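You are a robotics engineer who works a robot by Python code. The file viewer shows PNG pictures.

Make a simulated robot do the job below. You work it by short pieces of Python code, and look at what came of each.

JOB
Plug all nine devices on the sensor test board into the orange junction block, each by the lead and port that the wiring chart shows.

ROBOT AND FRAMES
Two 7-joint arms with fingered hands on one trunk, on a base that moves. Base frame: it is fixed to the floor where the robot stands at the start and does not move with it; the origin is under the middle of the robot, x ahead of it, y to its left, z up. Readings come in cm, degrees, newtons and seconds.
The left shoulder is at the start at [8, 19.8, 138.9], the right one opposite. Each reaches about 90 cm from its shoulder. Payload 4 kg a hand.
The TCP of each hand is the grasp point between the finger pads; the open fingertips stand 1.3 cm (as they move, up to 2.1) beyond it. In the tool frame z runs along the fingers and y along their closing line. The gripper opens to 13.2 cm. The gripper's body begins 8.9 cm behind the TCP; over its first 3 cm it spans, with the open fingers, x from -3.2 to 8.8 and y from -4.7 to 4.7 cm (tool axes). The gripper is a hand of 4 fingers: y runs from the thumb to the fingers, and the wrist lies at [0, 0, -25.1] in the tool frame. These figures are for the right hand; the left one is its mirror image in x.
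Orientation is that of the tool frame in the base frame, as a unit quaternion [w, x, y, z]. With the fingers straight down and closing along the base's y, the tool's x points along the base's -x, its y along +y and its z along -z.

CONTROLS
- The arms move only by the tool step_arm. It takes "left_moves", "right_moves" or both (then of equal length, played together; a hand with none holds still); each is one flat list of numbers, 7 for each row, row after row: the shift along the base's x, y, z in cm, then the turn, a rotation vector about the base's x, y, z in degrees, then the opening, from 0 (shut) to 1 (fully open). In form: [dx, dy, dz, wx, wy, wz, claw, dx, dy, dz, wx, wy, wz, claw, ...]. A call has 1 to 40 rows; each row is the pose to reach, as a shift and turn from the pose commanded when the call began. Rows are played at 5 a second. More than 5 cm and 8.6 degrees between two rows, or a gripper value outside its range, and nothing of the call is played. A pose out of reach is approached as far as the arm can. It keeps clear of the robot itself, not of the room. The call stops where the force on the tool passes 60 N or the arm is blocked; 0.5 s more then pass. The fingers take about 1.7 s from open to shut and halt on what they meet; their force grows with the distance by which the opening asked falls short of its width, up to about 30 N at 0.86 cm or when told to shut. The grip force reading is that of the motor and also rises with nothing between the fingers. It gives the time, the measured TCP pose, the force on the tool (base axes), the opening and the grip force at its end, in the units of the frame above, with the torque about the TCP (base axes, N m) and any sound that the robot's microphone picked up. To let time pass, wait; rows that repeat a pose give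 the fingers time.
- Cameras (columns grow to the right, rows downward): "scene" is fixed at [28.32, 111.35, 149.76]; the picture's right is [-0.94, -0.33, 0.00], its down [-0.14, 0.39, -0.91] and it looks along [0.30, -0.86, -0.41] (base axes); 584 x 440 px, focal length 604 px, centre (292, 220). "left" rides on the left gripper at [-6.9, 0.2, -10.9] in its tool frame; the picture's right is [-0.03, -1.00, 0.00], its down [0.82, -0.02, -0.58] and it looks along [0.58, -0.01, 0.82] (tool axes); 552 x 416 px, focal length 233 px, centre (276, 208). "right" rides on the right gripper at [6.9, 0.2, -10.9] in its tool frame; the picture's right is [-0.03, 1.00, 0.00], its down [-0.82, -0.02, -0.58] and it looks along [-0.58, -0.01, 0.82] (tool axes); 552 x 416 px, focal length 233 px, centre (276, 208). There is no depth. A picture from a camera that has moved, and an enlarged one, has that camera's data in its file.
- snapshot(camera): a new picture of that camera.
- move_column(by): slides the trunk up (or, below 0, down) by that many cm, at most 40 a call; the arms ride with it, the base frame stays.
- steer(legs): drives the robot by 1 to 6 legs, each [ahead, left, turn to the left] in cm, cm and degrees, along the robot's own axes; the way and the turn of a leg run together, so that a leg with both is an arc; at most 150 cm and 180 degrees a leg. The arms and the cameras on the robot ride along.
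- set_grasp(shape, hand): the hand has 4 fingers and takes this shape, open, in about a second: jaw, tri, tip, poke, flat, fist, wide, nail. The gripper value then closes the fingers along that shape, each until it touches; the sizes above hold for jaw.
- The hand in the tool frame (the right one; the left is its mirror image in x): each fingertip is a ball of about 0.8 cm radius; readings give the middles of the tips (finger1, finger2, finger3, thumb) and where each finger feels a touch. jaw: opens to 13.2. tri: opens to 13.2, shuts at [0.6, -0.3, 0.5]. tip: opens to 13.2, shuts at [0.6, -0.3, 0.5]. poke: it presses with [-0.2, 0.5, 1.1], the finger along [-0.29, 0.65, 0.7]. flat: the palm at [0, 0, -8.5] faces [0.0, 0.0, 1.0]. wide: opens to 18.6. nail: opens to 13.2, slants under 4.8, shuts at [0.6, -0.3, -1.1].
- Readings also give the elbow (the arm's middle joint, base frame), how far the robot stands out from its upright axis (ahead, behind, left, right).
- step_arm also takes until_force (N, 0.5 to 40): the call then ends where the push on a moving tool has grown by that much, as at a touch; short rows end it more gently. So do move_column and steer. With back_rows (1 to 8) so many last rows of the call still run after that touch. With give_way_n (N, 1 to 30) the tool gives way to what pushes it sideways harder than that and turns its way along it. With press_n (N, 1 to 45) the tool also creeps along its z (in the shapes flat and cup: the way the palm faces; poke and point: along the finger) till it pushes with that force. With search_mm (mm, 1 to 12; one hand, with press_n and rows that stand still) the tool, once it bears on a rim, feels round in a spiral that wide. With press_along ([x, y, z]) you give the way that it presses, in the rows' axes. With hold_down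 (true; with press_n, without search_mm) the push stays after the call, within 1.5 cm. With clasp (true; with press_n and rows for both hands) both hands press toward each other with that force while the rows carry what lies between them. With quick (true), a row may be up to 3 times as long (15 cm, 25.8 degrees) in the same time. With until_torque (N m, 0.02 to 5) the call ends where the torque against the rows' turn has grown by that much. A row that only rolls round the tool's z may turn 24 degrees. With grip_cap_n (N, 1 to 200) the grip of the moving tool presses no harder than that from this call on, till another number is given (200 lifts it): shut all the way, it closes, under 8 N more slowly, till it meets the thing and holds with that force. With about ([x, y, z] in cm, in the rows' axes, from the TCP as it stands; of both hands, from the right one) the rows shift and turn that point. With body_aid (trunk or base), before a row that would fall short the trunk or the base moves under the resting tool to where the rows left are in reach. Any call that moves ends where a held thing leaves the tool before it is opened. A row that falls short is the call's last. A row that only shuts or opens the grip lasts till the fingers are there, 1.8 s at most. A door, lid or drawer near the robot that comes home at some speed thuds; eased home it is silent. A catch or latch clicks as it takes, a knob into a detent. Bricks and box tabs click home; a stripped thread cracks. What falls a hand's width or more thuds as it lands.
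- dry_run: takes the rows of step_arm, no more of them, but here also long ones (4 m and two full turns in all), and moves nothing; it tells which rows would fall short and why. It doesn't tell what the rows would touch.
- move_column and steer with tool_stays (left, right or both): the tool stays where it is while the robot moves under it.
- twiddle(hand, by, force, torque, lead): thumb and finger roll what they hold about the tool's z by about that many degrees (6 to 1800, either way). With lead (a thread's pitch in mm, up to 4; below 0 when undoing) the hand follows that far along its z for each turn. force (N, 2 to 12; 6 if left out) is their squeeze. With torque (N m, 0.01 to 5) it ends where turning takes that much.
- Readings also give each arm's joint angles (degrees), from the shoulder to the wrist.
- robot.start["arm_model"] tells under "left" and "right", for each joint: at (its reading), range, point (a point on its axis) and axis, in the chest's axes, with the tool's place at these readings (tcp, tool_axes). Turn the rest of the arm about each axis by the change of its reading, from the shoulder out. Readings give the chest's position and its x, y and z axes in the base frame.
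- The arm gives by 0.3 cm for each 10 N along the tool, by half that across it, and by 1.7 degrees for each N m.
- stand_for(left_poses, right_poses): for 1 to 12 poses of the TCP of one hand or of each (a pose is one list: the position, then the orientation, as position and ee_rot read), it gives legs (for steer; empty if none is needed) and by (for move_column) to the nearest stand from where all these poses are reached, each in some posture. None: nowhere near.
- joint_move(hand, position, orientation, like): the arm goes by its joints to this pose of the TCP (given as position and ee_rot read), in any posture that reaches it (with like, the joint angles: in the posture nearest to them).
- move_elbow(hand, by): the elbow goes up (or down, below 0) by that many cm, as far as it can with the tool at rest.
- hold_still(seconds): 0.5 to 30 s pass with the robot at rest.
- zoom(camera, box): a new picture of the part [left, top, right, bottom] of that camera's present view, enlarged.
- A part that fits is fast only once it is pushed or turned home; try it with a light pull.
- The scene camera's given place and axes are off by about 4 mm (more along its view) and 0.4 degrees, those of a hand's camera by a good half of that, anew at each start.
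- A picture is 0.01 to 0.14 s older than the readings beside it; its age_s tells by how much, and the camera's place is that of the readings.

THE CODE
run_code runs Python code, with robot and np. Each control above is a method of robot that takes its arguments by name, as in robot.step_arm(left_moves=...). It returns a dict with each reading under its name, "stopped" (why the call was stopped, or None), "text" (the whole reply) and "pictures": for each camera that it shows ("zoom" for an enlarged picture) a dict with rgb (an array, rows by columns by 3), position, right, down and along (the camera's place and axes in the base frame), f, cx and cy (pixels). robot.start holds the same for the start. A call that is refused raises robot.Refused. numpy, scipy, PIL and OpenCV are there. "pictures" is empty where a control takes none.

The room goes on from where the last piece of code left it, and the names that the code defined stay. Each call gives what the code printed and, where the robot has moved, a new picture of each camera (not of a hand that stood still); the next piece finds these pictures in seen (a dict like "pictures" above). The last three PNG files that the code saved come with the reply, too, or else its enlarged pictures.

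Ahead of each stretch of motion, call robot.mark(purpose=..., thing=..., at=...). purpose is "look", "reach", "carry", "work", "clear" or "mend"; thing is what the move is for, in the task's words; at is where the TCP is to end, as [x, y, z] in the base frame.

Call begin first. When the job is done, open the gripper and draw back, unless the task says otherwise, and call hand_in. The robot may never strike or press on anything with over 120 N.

Request:
begin()

```text
The code runs in /workdir/runs/start0.
t: 0.0
left_position: [49.63, -5.55, 98.7]
left_ee_rot: [-0.001, 0.0, 1.0, 0.0]
left_ft_force: [0.2, -0.2, 0.5]
left_wrist_torque: [0.0, 0.01, 0.07]
left_finger_gap: 13.16
left_grasp_force: 0.0
left_shape: jaw
left_fingertips: [[-1.8, 7.44, 0.49], [1.78, 7.37, 0.48], [1.83, -7.39, 0.53], [-1.81, -7.44, 0.52]]
left_joint angles: [-31.3, 22.1, 17.8, 78.0, 106.2, 163.5, -132.5]
left_elbow: [25.22, 9.44, 112.88]
right_position: [36.32, -35.23, 98.62]
right_ee_rot: [0.0, 0.0, 1.0, 0.0]
right_ft_force: [-0.1, 0.9, -0.1]
right_wrist_torque: [-0.03, -0.02, 0.0]
right_finger_gap: 13.19
right_grasp_force: 0.0
right_shape: jaw
right_fingertips: [[1.83, 7.43, 0.46], [-1.81, 7.51, 0.46], [-1.85, -7.39, 0.51], [1.79, -7.4, 0.49]]
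right_joint angles: [28.7, -40.9, 80.5, 73.0, 59.8, -147.5, -58.9]
right_elbow: [10.15, -21.16, 115.72]
trunk travel left (down, up): [-79.8, 4.2]
robot x, y, heading: [-0.3, 0.19, -0.0]
stands out: [59.1, 27.5, 29.0, 43.6]
chest position: [0.26, -0.06, 138.83]
chest axes: [[1.0, 0.0, -0.0018], [0.0, 1.0, 0.001], [0.0018, -0.001, 1.0]]
at 0 s; pictures: scene, right, left
```

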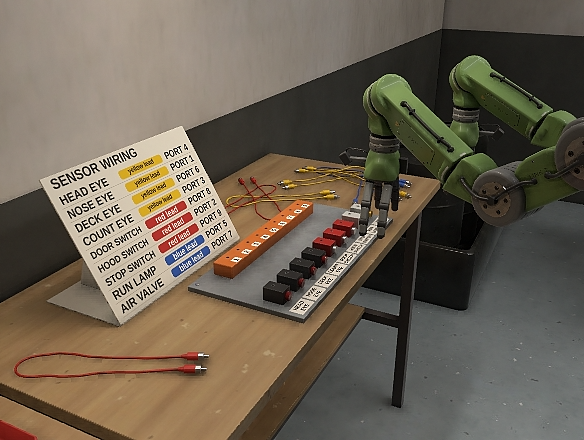

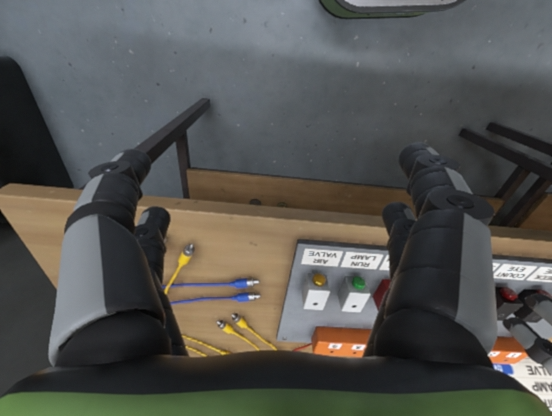

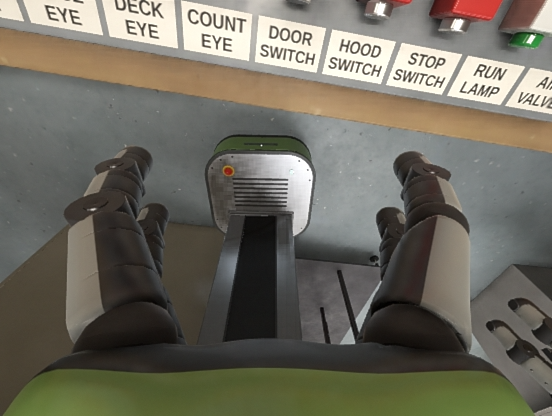

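```python
print(robot.start.keys())
for k,v in robot.start['pictures'].items():
    print(k,{a:b for a,b in v.items() if a!='rgb'})
print(robot.start['arm_model'])
z1=robot.zoom(camera='scene',box=[30,115,250,335])
z2=robot.zoom(camera='scene',box=[180,180,400,330])
z3=robot.zoom(camera='scene',box=[215,140,425,240])
```

```text
dict_keys(['stopped', 'text', 't', 'left_position', 'left_ee_rot', 'left_ft_force', 'left_wrist_torque', 'left_finger_gap', 'left_grasp_force', 'left_shape', 'left_fingertips', 'left_joint angles', 'left_elbow', 'right_position', 'right_ee_rot', 'right_ft_force', 'right_wrist_torque', 'right_finger_gap', 'right_grasp_force', 'right_shape', 'right_fingertips', 'right_joint angles', 'right_elbow', 'trunk travel left (down, up)', 'robot x, y, heading', 'stands out', 'chest position', 'chest axes', 'pictures', 'arm_model'])
scene {'position': array([ 28.32, 111.35, 149.76]), 'right': array([-0.9437, -0.3307,  0.    ]), 'down': array([-0.1355,  0.3867, -0.9122]), 'along': array([ 0.3017, -0.8609, -0.4098]), 'f': 604.4, 'cx': 292.0, 'cy': 220.0, 'age_s': 0.101}
right {'position': array([ 29.5 , -35.12, 109.55]), 'right': array([2.480e-02, 9.997e-01, 7.000e-04]), 'down': array([ 0.817 , -0.0206,  0.5763]), 'along': array([ 0.5761, -0.0137, -0.8173]), 'f': 232.9, 'cx': 276.0, 'cy': 208.0, 'age_s': 0.024}
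left {'position': array([ 56.62,  -5.45, 109.65]), 'right': array([ 2.620e-02, -9.997e-01, -2.000e-04]), 'down': array([-0.815 , -0.0214,  0.579 ]), 'along': array([-0.5788, -0.015 , -0.8153]), 'f': 232.9, 'cx': 276.0, 'cy': 208.0, 'age_s': 0.021}
{'left': {'at': [-31.3, 22.13, 17.85, 78.05, 106.16, 163.52, -132.52], 'range': [[-107.0, 107.0], [-66.0, 124.0], [-26.0, 95.0], [2.0, 147.0], [-164.0, 164.0], [-164.0, 164.0], [-172.0, 172.0]], 'point': [[7.73, 19.9, 10.01], [7.75, 19.89, 0.01], [13.18, 16.59, -15.54], [24.78, 9.54, -26.06], [33.59, 4.18, -24.63], [49.22, -5.32, -14.84], [49.24, -5.34, -21.84]], 'axis': [[-0.0018, 0.001, 1.0], [-0.5196, -0.8544, -0.0001], [-0.5196, -0.8544, -0.0001], [-0.5196, -0.8544, -0.0001], [-0.7534, 0.4582, -0.4718], [-0.5869, 0.6389, 0.4974], [-0.0028, 0.0018, 1.0]], 'slides': [False, False, False, False, False, False, False], 'tcp': [49.29, -5.37, -39.98], 'tool_axes': [[-1.0, -0.0004, -0.0028], [-0.0004, 1.0, -0.0018], [0.0028, -0.0018, -1.0]]}, 'right': {'at': [28.73, -40.9, 80.48, 72.99, 59.79, -147.54, -58.94], 'range': [[-107.0, 107.0], [-66.0, 124.0], [-26.0, 95.0], [2.0, 147.0], [-164.0, 164.0], [-164.0, 164.0], [-172.0, 172.0]], 'point': [[7.73, -19.6, 10.05], [7.75, -19.61, 0.05], [-1.87, -14.34, -12.67], [9.97, -20.83, -23.29], [19.09, -25.83, -22.85], [35.87, -35.03, -14.84], [35.89, -35.04, -21.84]], 'axis': [[0.0018, -0.001, -1.0], [-0.4807, -0.8769, 0.0], [-0.4807, -0.8769, 0.0], [-0.4807, -0.8769, 0.0], [0.809, -0.4434, 0.3858], [0.4484, -0.7426, -0.4975], [0.003, -0.0019, -1.0]], 'slides': [False, False, False, False, False, False, False], 'tcp': [35.95, -35.07, -39.98], 'tool_axes': [[-1.0, -0.0002, -0.003], [-0.0002, 1.0, -0.0018], [0.003, -0.0019, -1.0]]}}
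at 0 s; pictures: 002_zoom.png, 003_zoom.png, 004_zoom.png
```

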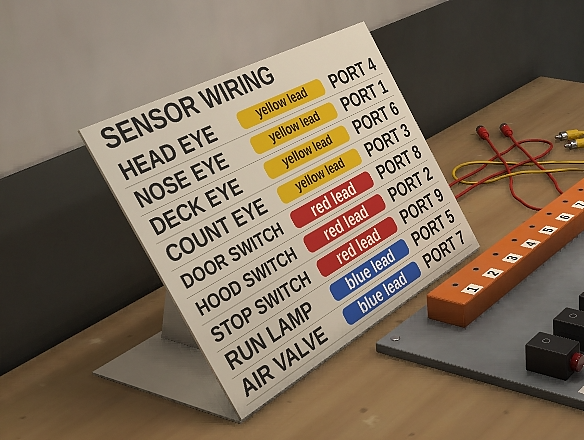

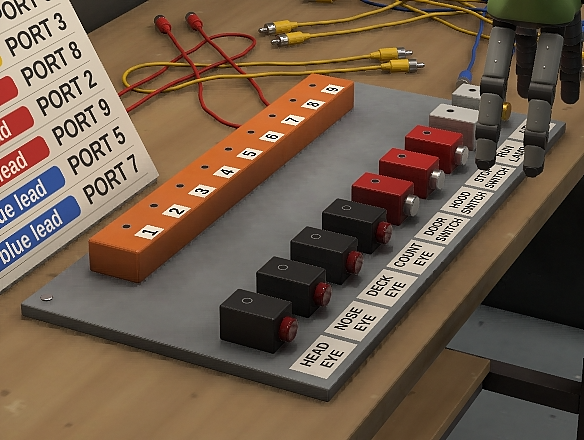

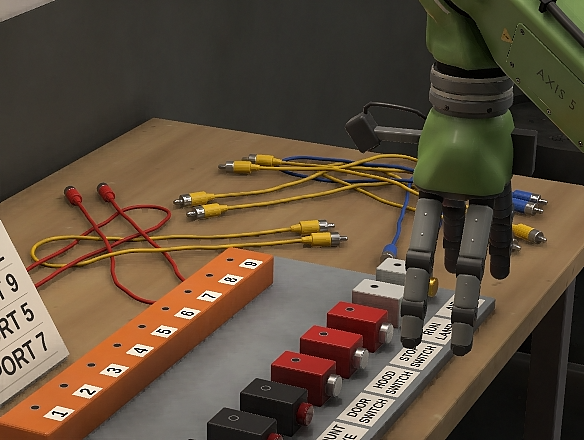

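```python
z1=robot.zoom(camera='scene',box=[265,155,365,215])
z2=robot.zoom(camera='scene',box=[150,325,250,400])
z3=robot.zoom(camera='right',box=[140,220,400,380])
```

```text
at 0 s; pictures: 005_zoom.png, 006_zoom.png, 007_zoom.png
```

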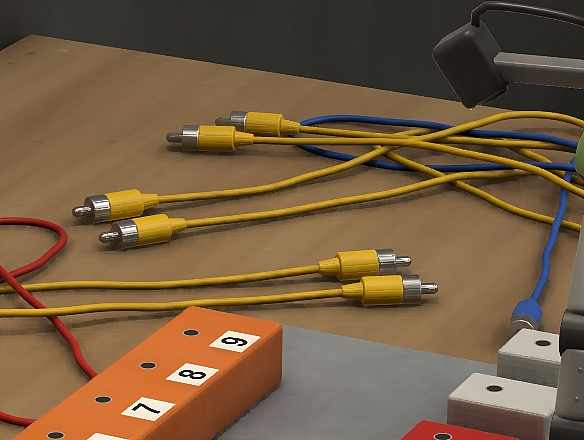

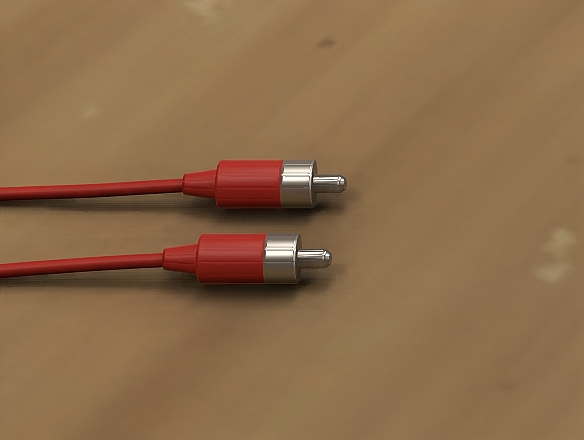

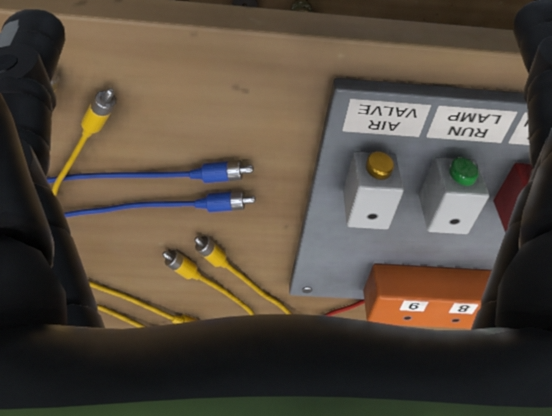

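```python
z4=robot.zoom(camera='scene',box=[200,165,300,235])
z5=robot.zoom(camera='scene',box=[330,155,430,230])
z6=robot.zoom(camera='scene',box=[0,300,240,440])
```

```text
at 0 s; pictures: 008_zoom.png, 009_zoom.png, 010_zoom.png
```

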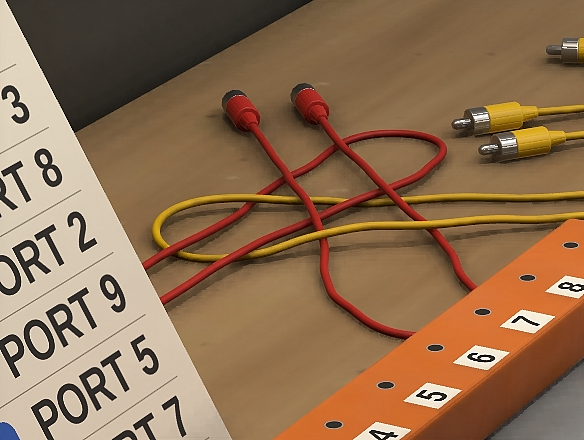

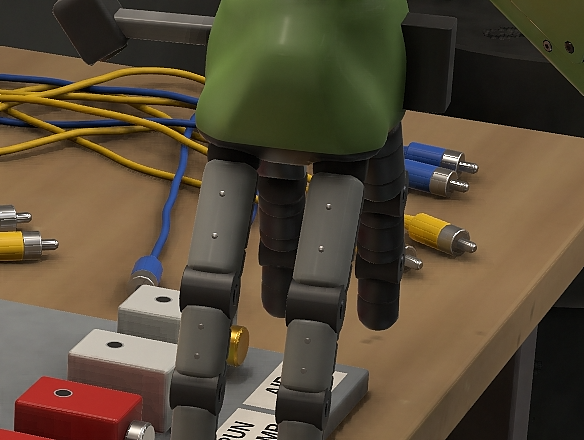

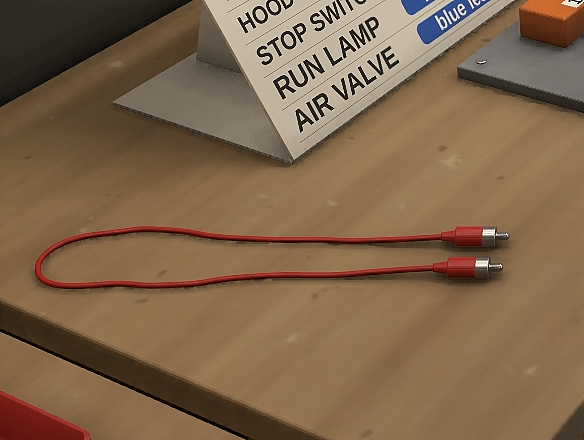

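```python
import numpy as np, cv2
from PIL import Image, ImageDraw
from scipy.spatial.transform import Rotation as Rot
np.set_printoptions(precision=2,suppress=True)
def ray(p,u,v):
    d=p['along']+p['right']*(u-p['cx'])/p['f']+p['down']*(v-p['cy'])/p['f']
    return np.array(p['position'],float), d/np.linalg.norm(d)
def onz(p,u,v,z):
    o,d=ray(p,u,v); return o+d*(z-o[2])/d[2]
def proj(p,X):
    X=np.asarray(X,float)-p['position']
    M=np.array([p['right'],p['down'],p['along']]).T
    c=np.linalg.solve(M,X.T).T
    return np.stack([p['cx']+p['f']*c[...,0]/c[...,2],p['cy']+p['f']*c[...,1]/c[...,2]],-1)
def tri(*obs):
    A=np.zeros((3,3));b=np.zeros(3);rs=[]
    for p,u,v in obs:
        o,d=ray(p,u,v);M=np.eye(3)-np.outer(d,d);A+=M;b+=M@o;rs.append((o,M))
    X=np.linalg.solve(A,b)
    return X,[round(float(np.linalg.norm(M@(X-o))),2) for o,M in rs]
def Z(cam,box):
    return robot.zoom(camera=cam,box=[float(b) for b in box])['pictures']['zoom']
P=lambda z:z['pictures']['zoom']
a,b=P(z1),P(z3)
print({k:v for k,v in a.items() if k!='rgb'})
print({k:v for k,v in b.items() if k!='rgb'})
print('port9',tri((a,191,333),(b,407.5,318)))
print('port8',tri((a,148,365.5),(b,455,320)))
print('air',tri((a,542,343),(b,372,216)))
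print('run',tri((a,494,388.5),(b,454,222)))
print('ytip1',tri((a,411,261),(b,166,253)))
print('ytip2',tri((a,438,288),(b,197,237)))
s1=Z('scene',[250,260,330,320]); s2=Z('scene',[205,225,285,285]); s3=Z('scene',[295,205,375,265])
```

```text
{'position': array([ 28.32, 111.35, 149.76]), 'right': array([-0.94, -0.33,  0.  ]), 'down': array([-0.14,  0.39, -0.91]), 'along': array([ 0.3 , -0.86, -0.41]), 'f': 3530.0, 'cx': 157.7, 'cy': 424.4, 'age_s': 0.101}
{'position': array([ 29.5 , -35.12, 109.55]), 'right': array([0.02, 1.  , 0.  ]), 'down': array([ 0.82, -0.02,  0.58]), 'along': array([ 0.58, -0.01, -0.82]), 'f': 494.4, 'cx': 288.7, 'cy': 12.7, 'age_s': 0.024}
port9 (array([ 75.06, -25.97,  89.63]), [0.55, 0.55])
port8 (array([ 75.63, -21.85,  89.62]), [0.53, 0.53])
air (array([ 60.13, -30.07,  89.54]), [0.53, 0.53])
run (array([ 60.88, -24.38,  89.6 ]), [0.54, 0.54])
ytip1 (array([ 70.58, -46.59,  86.04]), [0.62, 0.62])
ytip2 (array([ 68.41, -43.65,  85.95]), [0.57, 0.57])
at 0 s; pictures: 011_zoom.png, 012_zoom.png, 013_zoom.png
```

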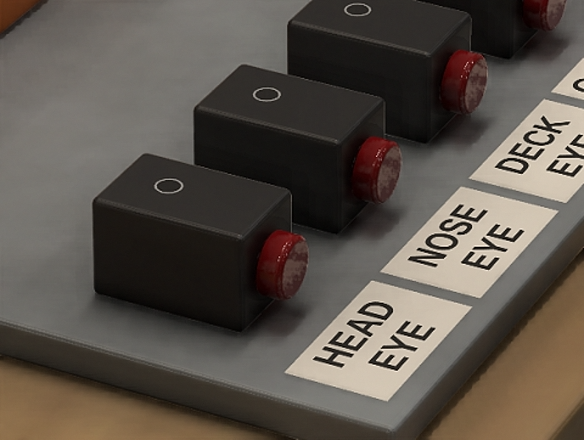

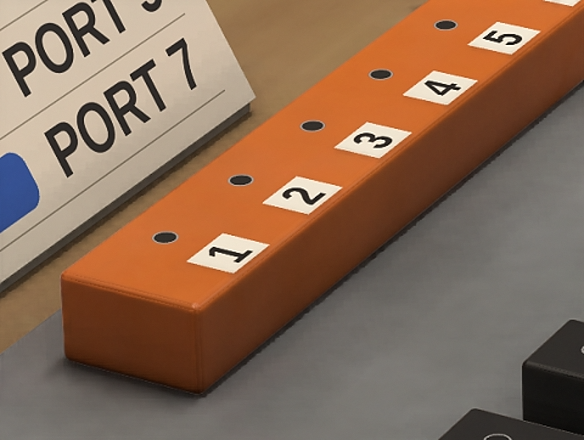

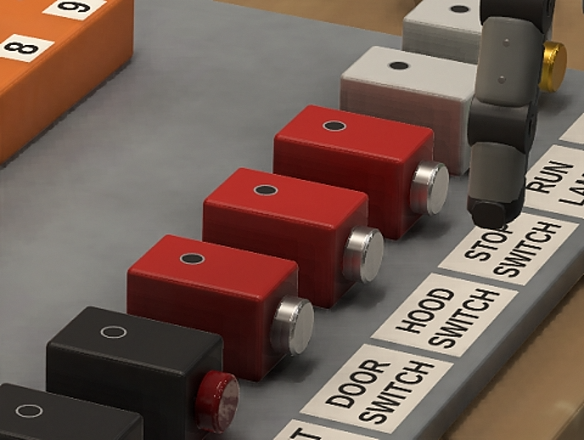

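```python
sc=robot.start['pictures']['scene']
dev={}
for n,(p,u,v) in dict(HEAD=(s1,169.5,185.5),NOSE=(s1,266.5,94),DECK=(s1,357,9),COUNT=(s3,114,332),DOOR=(s3,191,258.5),HOOD=(s3,265,190),STOP=(s3,335,126),RUN=(s3,399,65.5),AIR=(s3,461,9)).items():
    dev[n]=onz(p,u,v,89.6); print(n,dev[n])
port={}
for n,(p,u,v) in {1:(s2,165,238),2:(s2,240,180.5),3:(s2,312,126),4:(s2,380,74.5),5:(s2,445,25),7:(a,102,399.5),8:(a,148,365.5),9:(a,191,333)}.items():
    port[n]=onz(p,u,v,89.6); print(n,port[n])
c=P(z2)
for u,v in [(347,184),(316,184),(282,184),(217,184),(184,185),(332,259),(300,259),(198,259),(164,259),(250,160),(250,208)]:
    print(u,v,onz(c,u,v,86))
def ortho(pics,z,xr,yr,s=10):
    xs=np.arange(xr[1],xr[0],-1/s); ys=np.arange(yr[1],yr[0],-1/s)
    X,Y=np.meshgrid(xs,ys,indexing='ij')
    W=np.stack([X,Y,np.full_like(X,z)],-1).reshape(-1,3)
    out=np.zeros((len(xs),len(ys),3),np.uint8)
    for p in pics:
        uv=proj(p,W).reshape(len(xs),len(ys),2).astype(np.float32)
        front=((W-p['position'])@p['along']>0).reshape(X.shape)
        im=cv2.remap(p['rgb'],uv[...,0]-.5,uv[...,1]-.5,cv2.INTER_CUBIC)
        h,w=p['rgb'].shape[:2]
        m=(uv[...,0]>1)&(uv[...,0]<w-1)&(uv[...,1]>1)&(uv[...,1]<h-1)&front
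        out[m]=im[m]
    I=Image.fromarray(out);d=ImageDraw.Draw(I)
    st=10 if xr[1]-xr[0]>30 else (5 if xr[1]-xr[0]>12 else 1)
    for x in range(int(np.ceil(xr[0]/st))*st,int(xr[1])+1,st):
        d.line([0,(xr[1]-x)*s,12,(xr[1]-x)*s],fill='cyan');d.text((14,(xr[1]-x)*s-5),str(x),fill='cyan')
        for y in range(int(np.ceil(yr[0]/st))*st,int(yr[1])+1,st):
            u,v=(yr[1]-y)*s,(xr[1]-x)*s; d.ellipse([u-1,v-1,u+1,v+1],fill='cyan')
    for y in range(int(np.ceil(yr[0]/st))*st,int(yr[1])+1,st):
        d.line([(yr[1]-y)*s,0,(yr[1]-y)*s,12],fill='cyan');d.text(((yr[1]-y)*s-6,14),str(y),fill='cyan')
    return I
tiles=[Z('scene',[x,y,x+146,y+110]) for x in (0,140,280) for y in (130,230,330)]
ortho([sc]+tiles,85.6,(35,125),(-95,65),8).save('plan.png')
```

```text
HEAD [65.77 15.62 89.6 ]
NOSE [65.01 10.04 89.6 ]
DECK [64.24  4.45 89.6 ]
COUNT [63.42 -1.11 89.6 ]
DOOR [62.69 -6.66 89.6 ]
HOOD [ 61.9  -12.21  89.6 ]
STOP [ 61.08 -17.75  89.6 ]
RUN [ 60.32 -23.3   89.6 ]
AIR [ 59.5  -28.83  89.6 ]
1 [79.13  7.93 89.6 ]
2 [78.57  3.81 89.6 ]
3 [77.98 -0.3  89.6 ]
4 [77.4  -4.39 89.6 ]
5 [76.83 -8.5  89.6 ]
7 [ 75.68 -16.68  89.6 ]
8 [ 75.06 -20.75  89.6 ]
9 [ 74.48 -24.81  89.6 ]
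347 184 [69.76 35.89 86.  ]
316 184 [70.62 36.19 86.  ]
282 184 [71.56 36.52 86.  ]
217 184 [73.36 37.15 86.  ]
184 185 [74.25 37.51 86.  ]
332 259 [68.61 39.16 86.  ]
300 259 [69.47 39.46 86.  ]
198 259 [72.21 40.42 86.  ]
164 259 [73.12 40.74 86.  ]
250 160 [72.99 35.8  86.  ]
250 208 [71.91 37.84 86.  ]
at 0 s; pictures: plan.png
```

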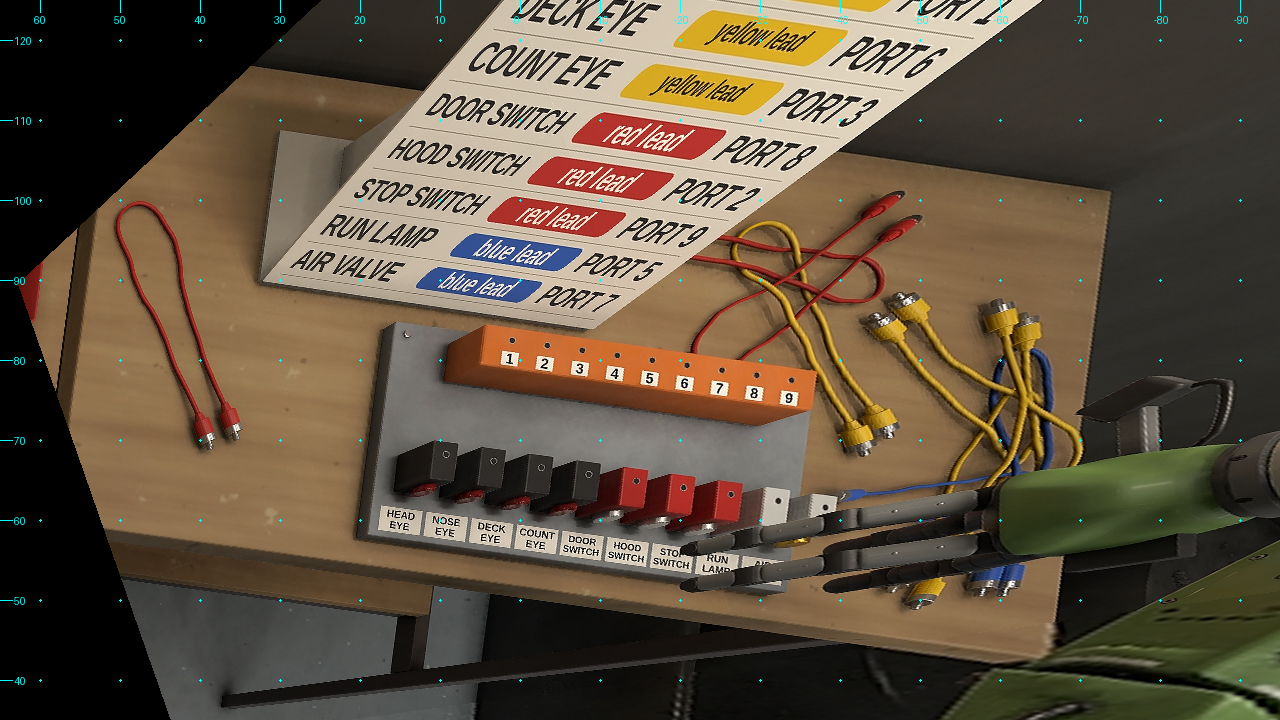

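```python
robot.mark(purpose='reach',thing='lead plug',at=[62,-40,86])
r=robot.set_grasp(shape='nail',hand='right')
print(r['text'])
```

```text
t: 0.9
left_position: [49.61, -5.59, 98.72]
left_ee_rot: [-0.001, 0.0, 1.0, 0.001]
left_ft_force: [0.5, 0.4, -0.2]
left_wrist_torque: [0.05, 0.02, -0.02]
left_finger_gap: 13.16
left_grasp_force: 0.0
left_shape: jaw
left_fingertips: [[-1.8, 7.44, 0.49], [1.78, 7.37, 0.48], [1.83, -7.39, 0.53], [-1.81, -7.44, 0.52]]
left_joint angles: [-31.4, 22.2, 17.9, 77.9, 106.0, 163.6, -132.6]
left_elbow: [24.95, 9.35, 112.81]
right_position: [36.29, -35.27, 98.64]
right_ee_rot: [-0.001, 0.0, 1.0, 0.001]
right_ft_force: [-0.2, 0.2, 0.4]
right_wrist_torque: [0.01, 0.01, 0.03]
right_finger_gap: 13.19
right_grasp_force: 0.0
right_shape: nail
right_fingertips: [[1.83, 7.43, 0.46], [-1.81, 7.51, 0.46], [-1.85, -7.39, 0.51], [1.79, -7.4, 0.49]]
right_joint angles: [28.8, -40.9, 80.6, 72.8, 59.9, -147.7, -58.9]
right_elbow: [10.24, -20.82, 115.45]
trunk travel left (down, up): [-79.8, 4.2]
robot x, y, heading: [-0.3, 0.19, -0.0]
stands out: [59.1, 27.5, 29.0, 43.6]
chest position: [0.26, -0.06, 138.83]
chest axes: [[1.0, 0.0, -0.0018], [0.0, 1.0, 0.001], [0.0018, -0.001, 1.0]]
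at 1 s; pictures: scene
```

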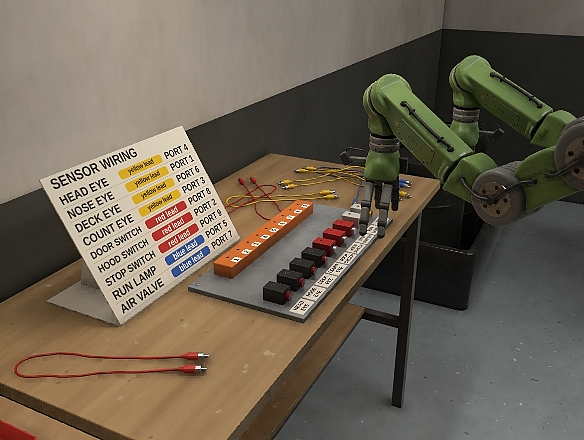

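```python
from scipy.optimize import least_squares
AM=robot.start['arm_model']
def q2R(q): return Rot.from_quat([q[1],q[2],q[3],q[0]]).as_matrix()
def R2q(R):
    x,y,z,w=Rot.from_matrix(R).as_quat(); return [float(w),float(x),float(y),float(z)]
def rotm(ax,deg):
    ax=np.asarray(ax,float); ax=ax/np.linalg.norm(ax); t=np.radians(deg)
    K=np.array([[0,-ax[2],ax[1]],[ax[2],0,-ax[0]],[-ax[1],ax[0],0]])
    return np.eye(3)+np.sin(t)*K+(1-np.cos(t))*K@K
def fk(h,q,full=False):
    m=AM[h];R=np.eye(3);t=np.zeros(3);pts=[];axs=[]
    for i in range(7):
        p=np.array(m['point'][i]);ax=np.array(m['axis'][i])
        pts.append(R@p+t);axs.append(R@ax)
        Ri=rotm(ax,q[i]-m['at'][i]); t=t+R@(p-Ri@p); R=R@Ri
    T=R@np.array(m['tcp'])+t; Rt=R@np.array(m['tool_axes']).T
    return (T,Rt,np.array(pts),np.array(axs)) if full else (T,Rt)
def ik(h,p,R,q0,it=60):
    q=np.array(q0,float);lim=np.array(AM[h]['range'])
    for k in range(it):
        T,Rt,pts,axs=fk(h,q,True)
        e=np.r_[p-T,20*Rot.from_matrix(R@Rt.T).as_rotvec()]
        if np.linalg.norm(e)<0.03: break
        J=np.vstack([np.cross(axs,T-pts).T,20*axs.T])
        free=np.ones(7,bool)
        for _ in range(3):
            Jf=J*free
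            dq=np.degrees(Jf.T@np.linalg.solve(Jf@Jf.T+1.0*np.eye(6),e))
            hit=((q<=lim[:,0]+2.01)&(dq<0))|((q>=lim[:,1]-2.01)&(dq>0))
            if not hit.any(): break
            free&=~hit
        m=np.abs(dq).max()
        if m>20: dq*=20/m
        q=np.clip(q+dq,lim[:,0]+2,lim[:,1]-2)
    return q,float(np.linalg.norm(e))
S=r
for h in('left','right'):
    T,R=fk(h,S[h+'_joint angles']); C=np.array(S['chest axes']).T
    print(h,C@T+S['chest position'],S[h+'_position'],C@R)
    for q in([0,0,0,2,0,0,0],[0,0,0,90,0,0,0],[0,30,30,30,0,90,0],[0,30,30,30,0,160,0]):
        T,R,pts,axs=fk(h,q,True);print(q,T,R[:,2],R[:,0],pts[2],pts[3],pts[5],axs[4])
```

```text
left [49.47 -5.45 98.78] [49.61, -5.59, 98.72] [[-1.  0.  0.]
 [ 0.  1.  0.]
 [-0.  0. -1.]]
[0, 0, 0, 2, 0, 0, 0] [  9.86  19.81 -89.32] [ 0.04 -0.   -1.  ] [ 0.  1. -0.] [  7.77  19.87 -16.79] [ 11.41  19.86 -33.57] [  8.93  19.83 -64.2 ] [-0.04  0.    1.  ]
[0, 0, 0, 90, 0, 0, 0] [ 67.07  19.85 -37.06] [ 1. -0.  0.] [ 0.  1. -0.] [  7.77  19.87 -16.79] [ 11.41  19.86 -33.57] [ 41.93  19.85 -37.12] [-1.  0. -0.]
[0, 30, 30, 30, 0, 90, 0] [69.29 30.78 -1.54] [0.25 0.43 0.87] [ 0.43  0.75 -0.5 ] [ 16.17  19.88 -14.53] [ 32.52  19.87 -19.77] [ 63.04  19.86 -23.31] [-1.  0. -0.]
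[0, 30, 30, 30, 0, 160, 0] [ 51.61  40.99 -15.92] [-0.45  0.84  0.29] [ 0.84  0.51 -0.17] [ 16.17  19.88 -14.53] [ 32.52  19.87 -19.77] [ 63.04  19.86 -23.31] [-1.  0. -0.]
right [ 36.09 -35.12  98.74] [36.29, -35.27, 98.64] [[-1. -0. -0.]
 [-0.  1. -0.]
 [ 0.  0. -1.]]
[0, 0, 0, 2, 0, 0, 0] [  9.87 -19.7  -89.28] [ 0.04 -0.   -1.  ] [ 0.  1. -0.] [  7.78 -19.63 -16.75] [ 11.42 -19.64 -33.54] [  8.94 -19.67 -64.16] [ 0.04 -0.   -1.  ]
[0, 0, 0, 90, 0, 0, 0] [ 67.08 -19.65 -37.03] [ 1. -0.  0.] [ 0.  1. -0.] [  7.78 -19.63 -16.75] [ 11.42 -19.64 -33.54] [ 41.94 -19.64 -37.08] [1. 0. 0.]
[0, 30, 30, 30, 0, 90, 0] [ 69.3  -30.5   -1.48] [ 0.25 -0.43  0.87] [-0.43  0.75  0.5 ] [ 16.18 -19.63 -14.48] [ 32.53 -19.63 -19.73] [ 63.05 -19.63 -23.27] [1. 0. 0.]
[0, 30, 30, 30, 0, 160, 0] [ 51.61 -40.75 -15.83] [-0.45 -0.84  0.3 ] [-0.84  0.51  0.17] [ 16.18 -19.63 -14.48] [ 32.53 -19.63 -19.73] [ 63.05 -19.63 -23.27] [1. 0. 0.]
at 1 s; pictures: none, as the robot has not moved
```

```python
def mosaic(cam,box,nx,ny,name):
    l,t,r_,b=box; w=(r_-l)/nx; h=(b-t)/ny
    rows=[np.hstack([Z(cam,[l+i*w,t+j*h,l+(i+1)*w,t+(j+1)*h])['rgb'] for i in range(nx)]) for j in range(ny)]
    im=np.vstack(rows); Image.fromarray(im).save(name); return im
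p=Z('scene',[305,155,375,208]); Image.fromarray(p['rgb']).resize((1168,880),Image.LANCZOS).save('a.png')
p=Z('right',[130,225,280,338]); Image.fromarray(p['rgb']).resize((1104,832),Image.LANCZOS).save('b.png')
p=Z('right',[0,150,200,300]); Image.fromarray(p['rgb']).resize((1104,832),Image.LANCZOS).save('c.png')
```

```text
at 1 s; pictures: a.png, b.png, c.png
```

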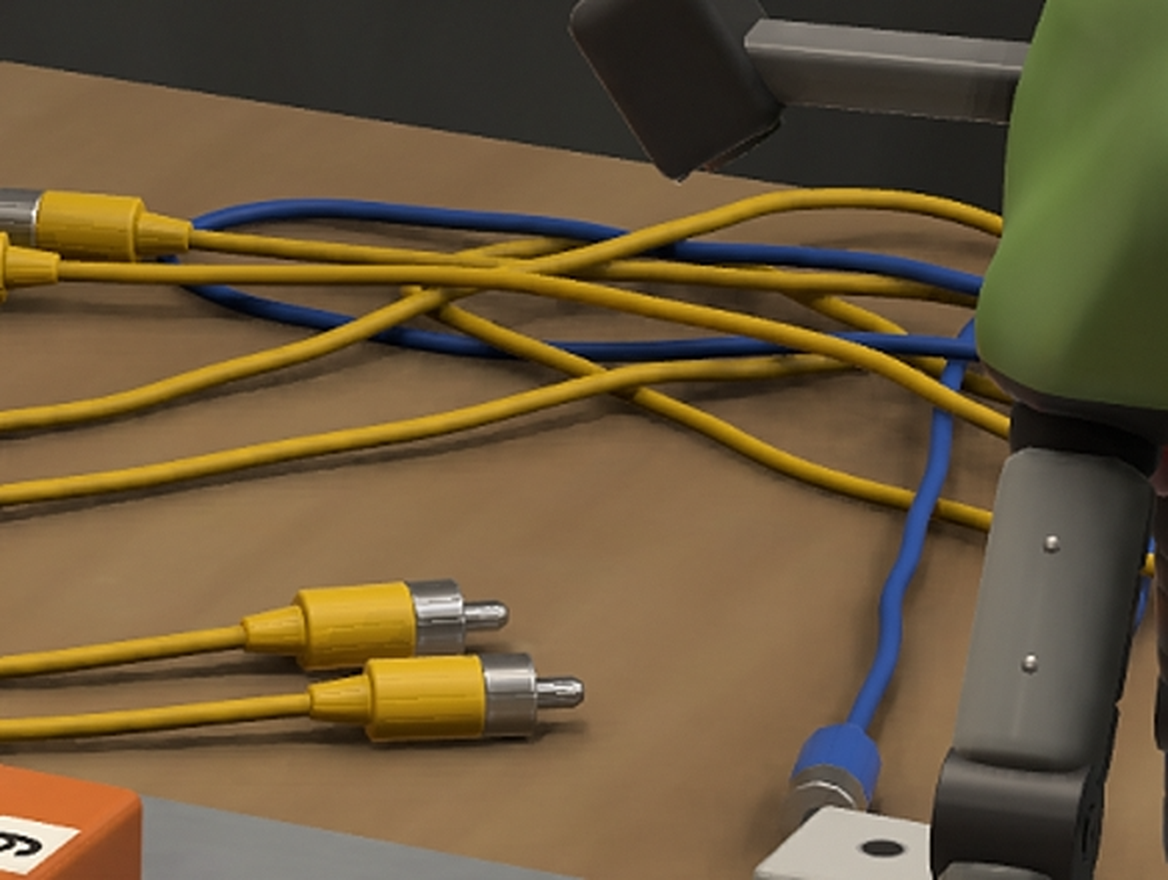

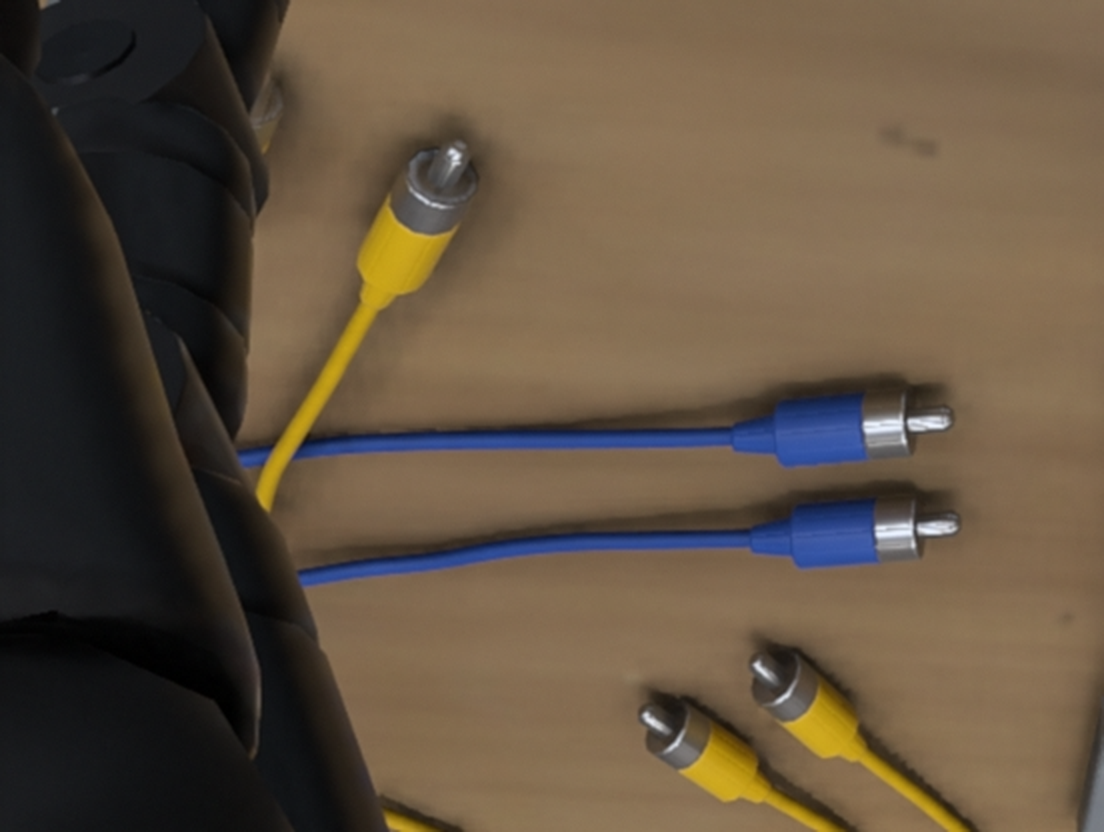

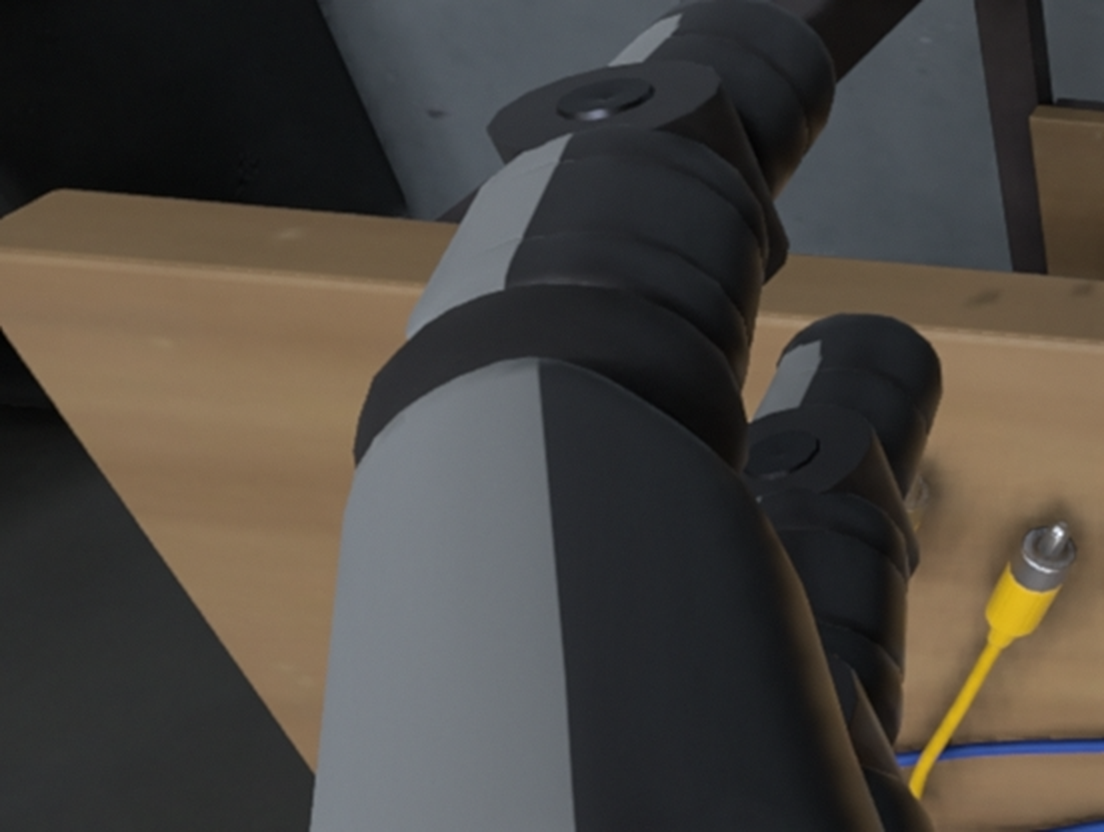

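```python
L0=robot.start['pictures']['left'];R0=robot.start['pictures']['right']
for z in (0,10,20,30,40):
    print(z,onz(L0,262,135,z),onz(L0,262,150,z),onz(L0,207,180,z),onz(L0,315,185,z),'| R',onz(R0,395,17,z),onz(R0,325,5,z))
print('edge L',onz(L0,0,65,85.2),onz(L0,552,143,85.2),'R',onz(R0,0,195,85.2),onz(R0,380,220,85.2))
print('leg foot R',onz(R0,205,101,0),onz(R0,465,131,0),onz(R0,492,125,0))
print('scene foot',onz(sc,397,406,0))
print('shelf',tri((R0,187,170),(sc,363,308)))
p=Z('scene',[230,230,510,440]); Image.fromarray(p['rgb']).resize((1168,880),Image.LANCZOS).save('a.png')
p=Z('left',[170,110,350,246]); Image.fromarray(p['rgb']).save('b.png')
p=Z('right',[0,0,552,416]); Image.fromarray(p['rgb']).resize((1104,832),Image.LANCZOS).save('c.png')
```

```text
0 [20.88  0.25  0.  ] [13.49  0.31  0.  ] [-3.92 29.71  0.  ] [ -5.45 -28.11   0.  ] | R [22.6   8.54  0.  ] [ 18.64 -17.3    0.  ]
10 [24.14 -0.27 10.  ] [17.42 -0.21 10.  ] [ 1.6  26.51 10.  ] [  0.21 -26.04  10.  ] | R [23.23  4.56 10.  ] [ 19.63 -18.93  10.  ]
20 [27.4  -0.79 20.  ] [21.36 -0.74 20.  ] [ 7.12 23.3  20.  ] [  5.87 -23.97  20.  ] | R [23.86  0.57 20.  ] [ 20.62 -20.56  20.  ]
30 [30.66 -1.31 30.  ] [25.29 -1.26 30.  ] [12.64 20.09 30.  ] [ 11.53 -21.91  30.  ] | R [24.49 -3.41 30.  ] [ 21.61 -22.18  30.  ]
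40 [33.92 -1.83 40.  ] [29.22 -1.79 40.  ] [18.16 16.88 40.  ] [ 17.19 -19.84  40.  ] | R [25.12 -7.4  40.  ] [ 22.61 -23.81  40.  ]
edge L [54.33 19.26 85.2 ] [ 48.61 -35.32  85.2 ] R [ 43.85 -69.41  85.2 ] [ 48.96 -21.77  85.2 ]
leg foot R [ 49.05 -66.4    0.  ] [64.97 52.36  0.  ] [62.51 63.58  0.  ]
scene foot [ 49.15 -62.01   0.  ]
shelf (array([ 64.69, -67.12,  35.05]), [0.2, 0.2])
at 1 s; pictures: a.png, b.png, c.png
```

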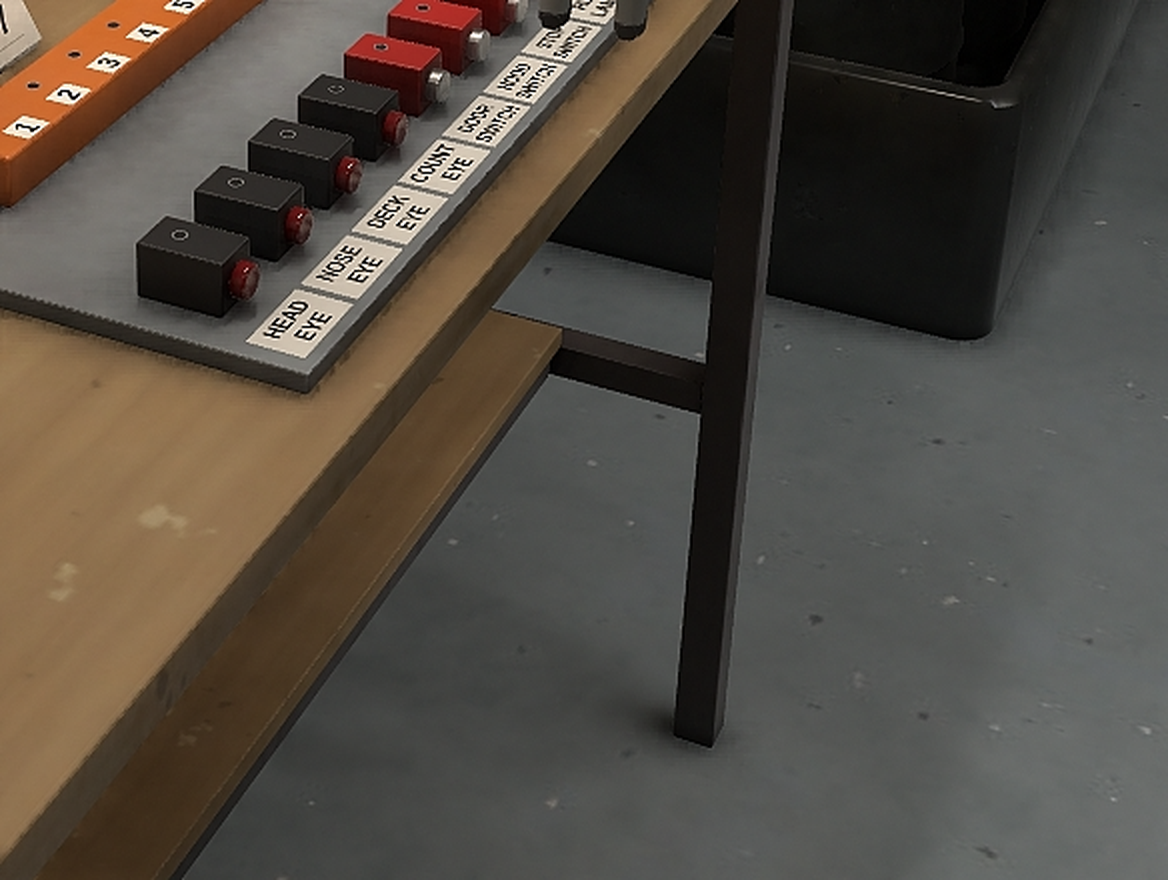

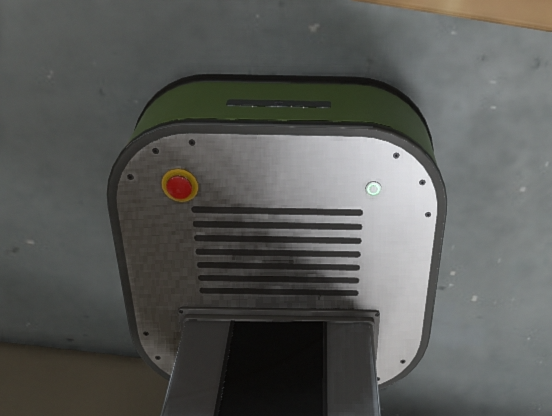

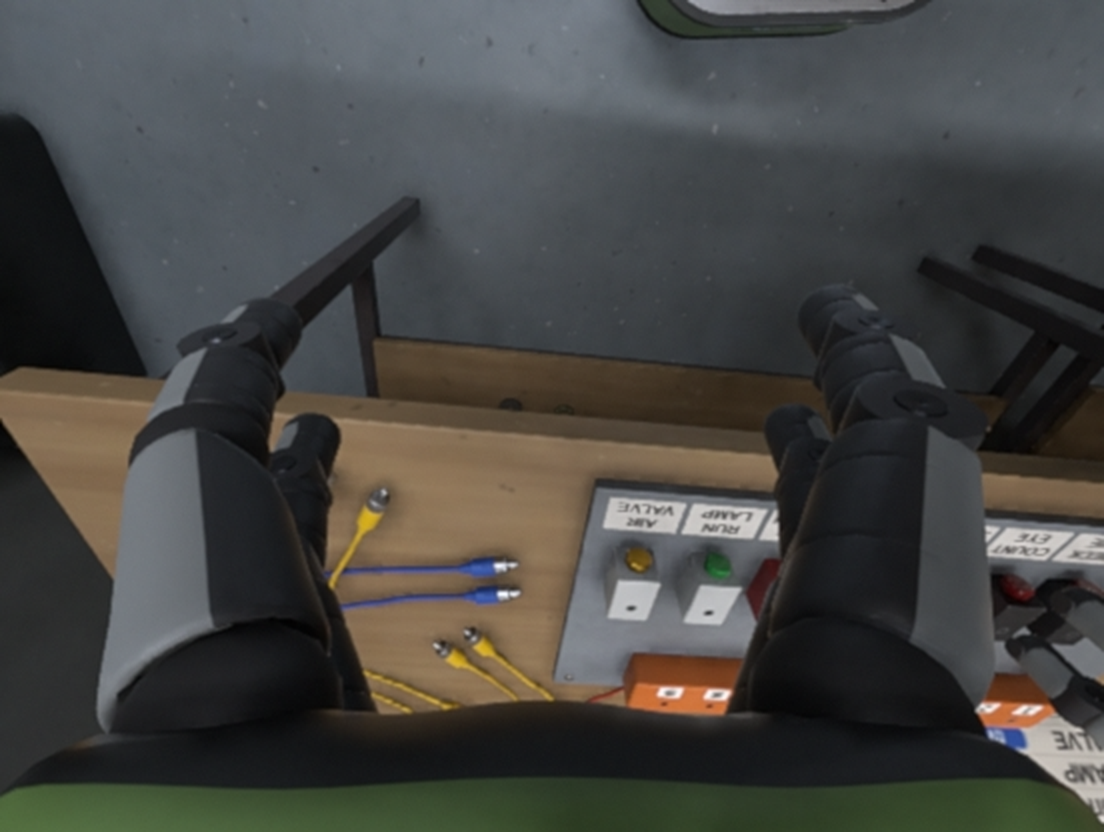

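```python
robot.mark(purpose='reach',thing='leads on the table',at=[60.3,-35.3,98.6])
S=robot.steer(legs=[[24,0,0]])
print(S['text'])
```

```text
t: 3.5
left_position: [73.65, -5.93, 98.66]
left_ee_rot: [-0.002, 0.002, 1.0, 0.0]
left_ft_force: [0.2, 0.2, 0.1]
left_wrist_torque: [-0.03, 0.02, 0.0]
left_finger_gap: 13.16
left_grasp_force: 0.0
left_shape: jaw
left_fingertips: [[-1.8, 7.44, 0.49], [1.78, 7.37, 0.48], [1.83, -7.39, 0.53], [-1.81, -7.44, 0.52]]
left_joint angles: [-31.3, 22.2, 18.0, 77.8, 106.0, 163.6, -132.6]
left_elbow: [48.55, 9.18, 112.69]
right_position: [60.04, -35.42, 98.46]
right_ee_rot: [-0.001, 0.001, 1.0, 0.001]
right_ft_force: [0.0, 0.6, -0.3]
right_wrist_torque: [0.0, 0.01, 0.01]
right_finger_gap: 13.19
right_grasp_force: 0.0
right_shape: nail
right_fingertips: [[1.83, 7.43, 0.46], [-1.81, 7.51, 0.46], [-1.85, -7.39, 0.51], [1.79, -7.4, 0.49]]
right_joint angles: [28.7, -40.8, 80.6, 72.8, 59.9, -147.6, -58.9]
right_elbow: [33.9, -21.21, 115.46]
trunk travel left (down, up): [-79.8, 4.2]
robot x, y, heading: [23.52, -0.57, -0.2]
stands out: [59.3, 27.5, 28.9, 43.6]
chest position: [24.23, -0.15, 138.86]
chest axes: [[1.0, -0.0042, -0.0033], [0.0042, 1.0, 0.0011], [0.0033, -0.0011, 1.0]]
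at 3 s; pictures: scene, right, left
```

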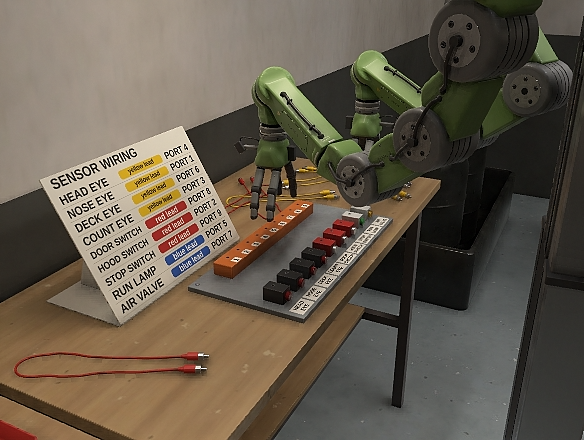

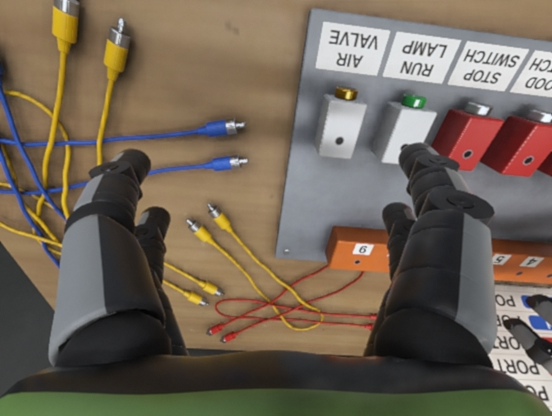

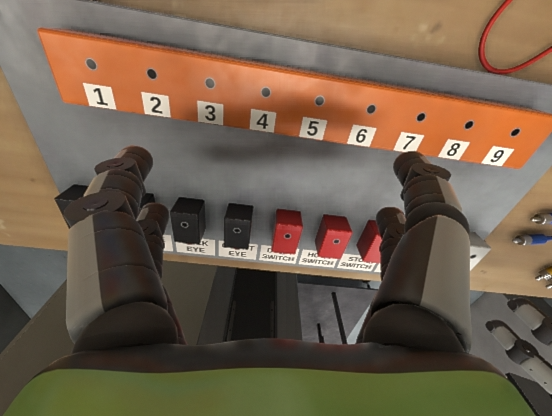

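```python
def tiles(cam,box,nx,ny):
    l,t,r_,b=box; w=(r_-l)/nx; h=(b-t)/ny
    return [Z(cam,[l+i*w,t+j*h,l+(i+1)*w,t+(j+1)*h]) for j in range(ny) for i in range(nx)]
def big(cam,box,n=2):
    # stitched sharp enlargement with its own camera data
    l,t,r_,b=box; W,H=(584,440) if cam=='scene' else (552,416)
    w=max(r_-l,(b-t)*W/H); h=w*H/W; cx,cy=(l+r_)/2,(t+b)/2
    l=min(max(cx-w/2,0),W-w); t=min(max(cy-h/2,0),H-h)
    T=tiles(cam,[l,t,l+w,t+h],n,n); p=dict(T[0])
    im=np.zeros((H*n,W*n,3),np.uint8)
    for z in T:
        s=p['f']/z['f']; M=np.array([[s,0,p['cx']-s*z['cx']],[0,s,p['cy']-s*z['cy']]])
        wv=cv2.warpAffine(z['rgb'],M,(W*n,H*n),flags=cv2.INTER_LINEAR,borderMode=cv2.BORDER_REPLICATE)
        m=cv2.warpAffine(np.ones(z['rgb'].shape[:2],np.uint8),M,(W*n,H*n),flags=cv2.INTER_NEAREST)>0
        im[m]=wv[m]
    p['rgb']=im; return p
def save(p,name): Image.fromarray(p['rgb']).save(name)
L1=big('left',[0,0,552,416],3); R1=big('right',[0,0,552,416],3)
save(L1,'a.png'); save(R1,'b.png')
print(L1['f'],L1['cx'],L1['cy'])
```

```text
698.4 827.8 623.9
at 3 s; pictures: a.png, b.png
```

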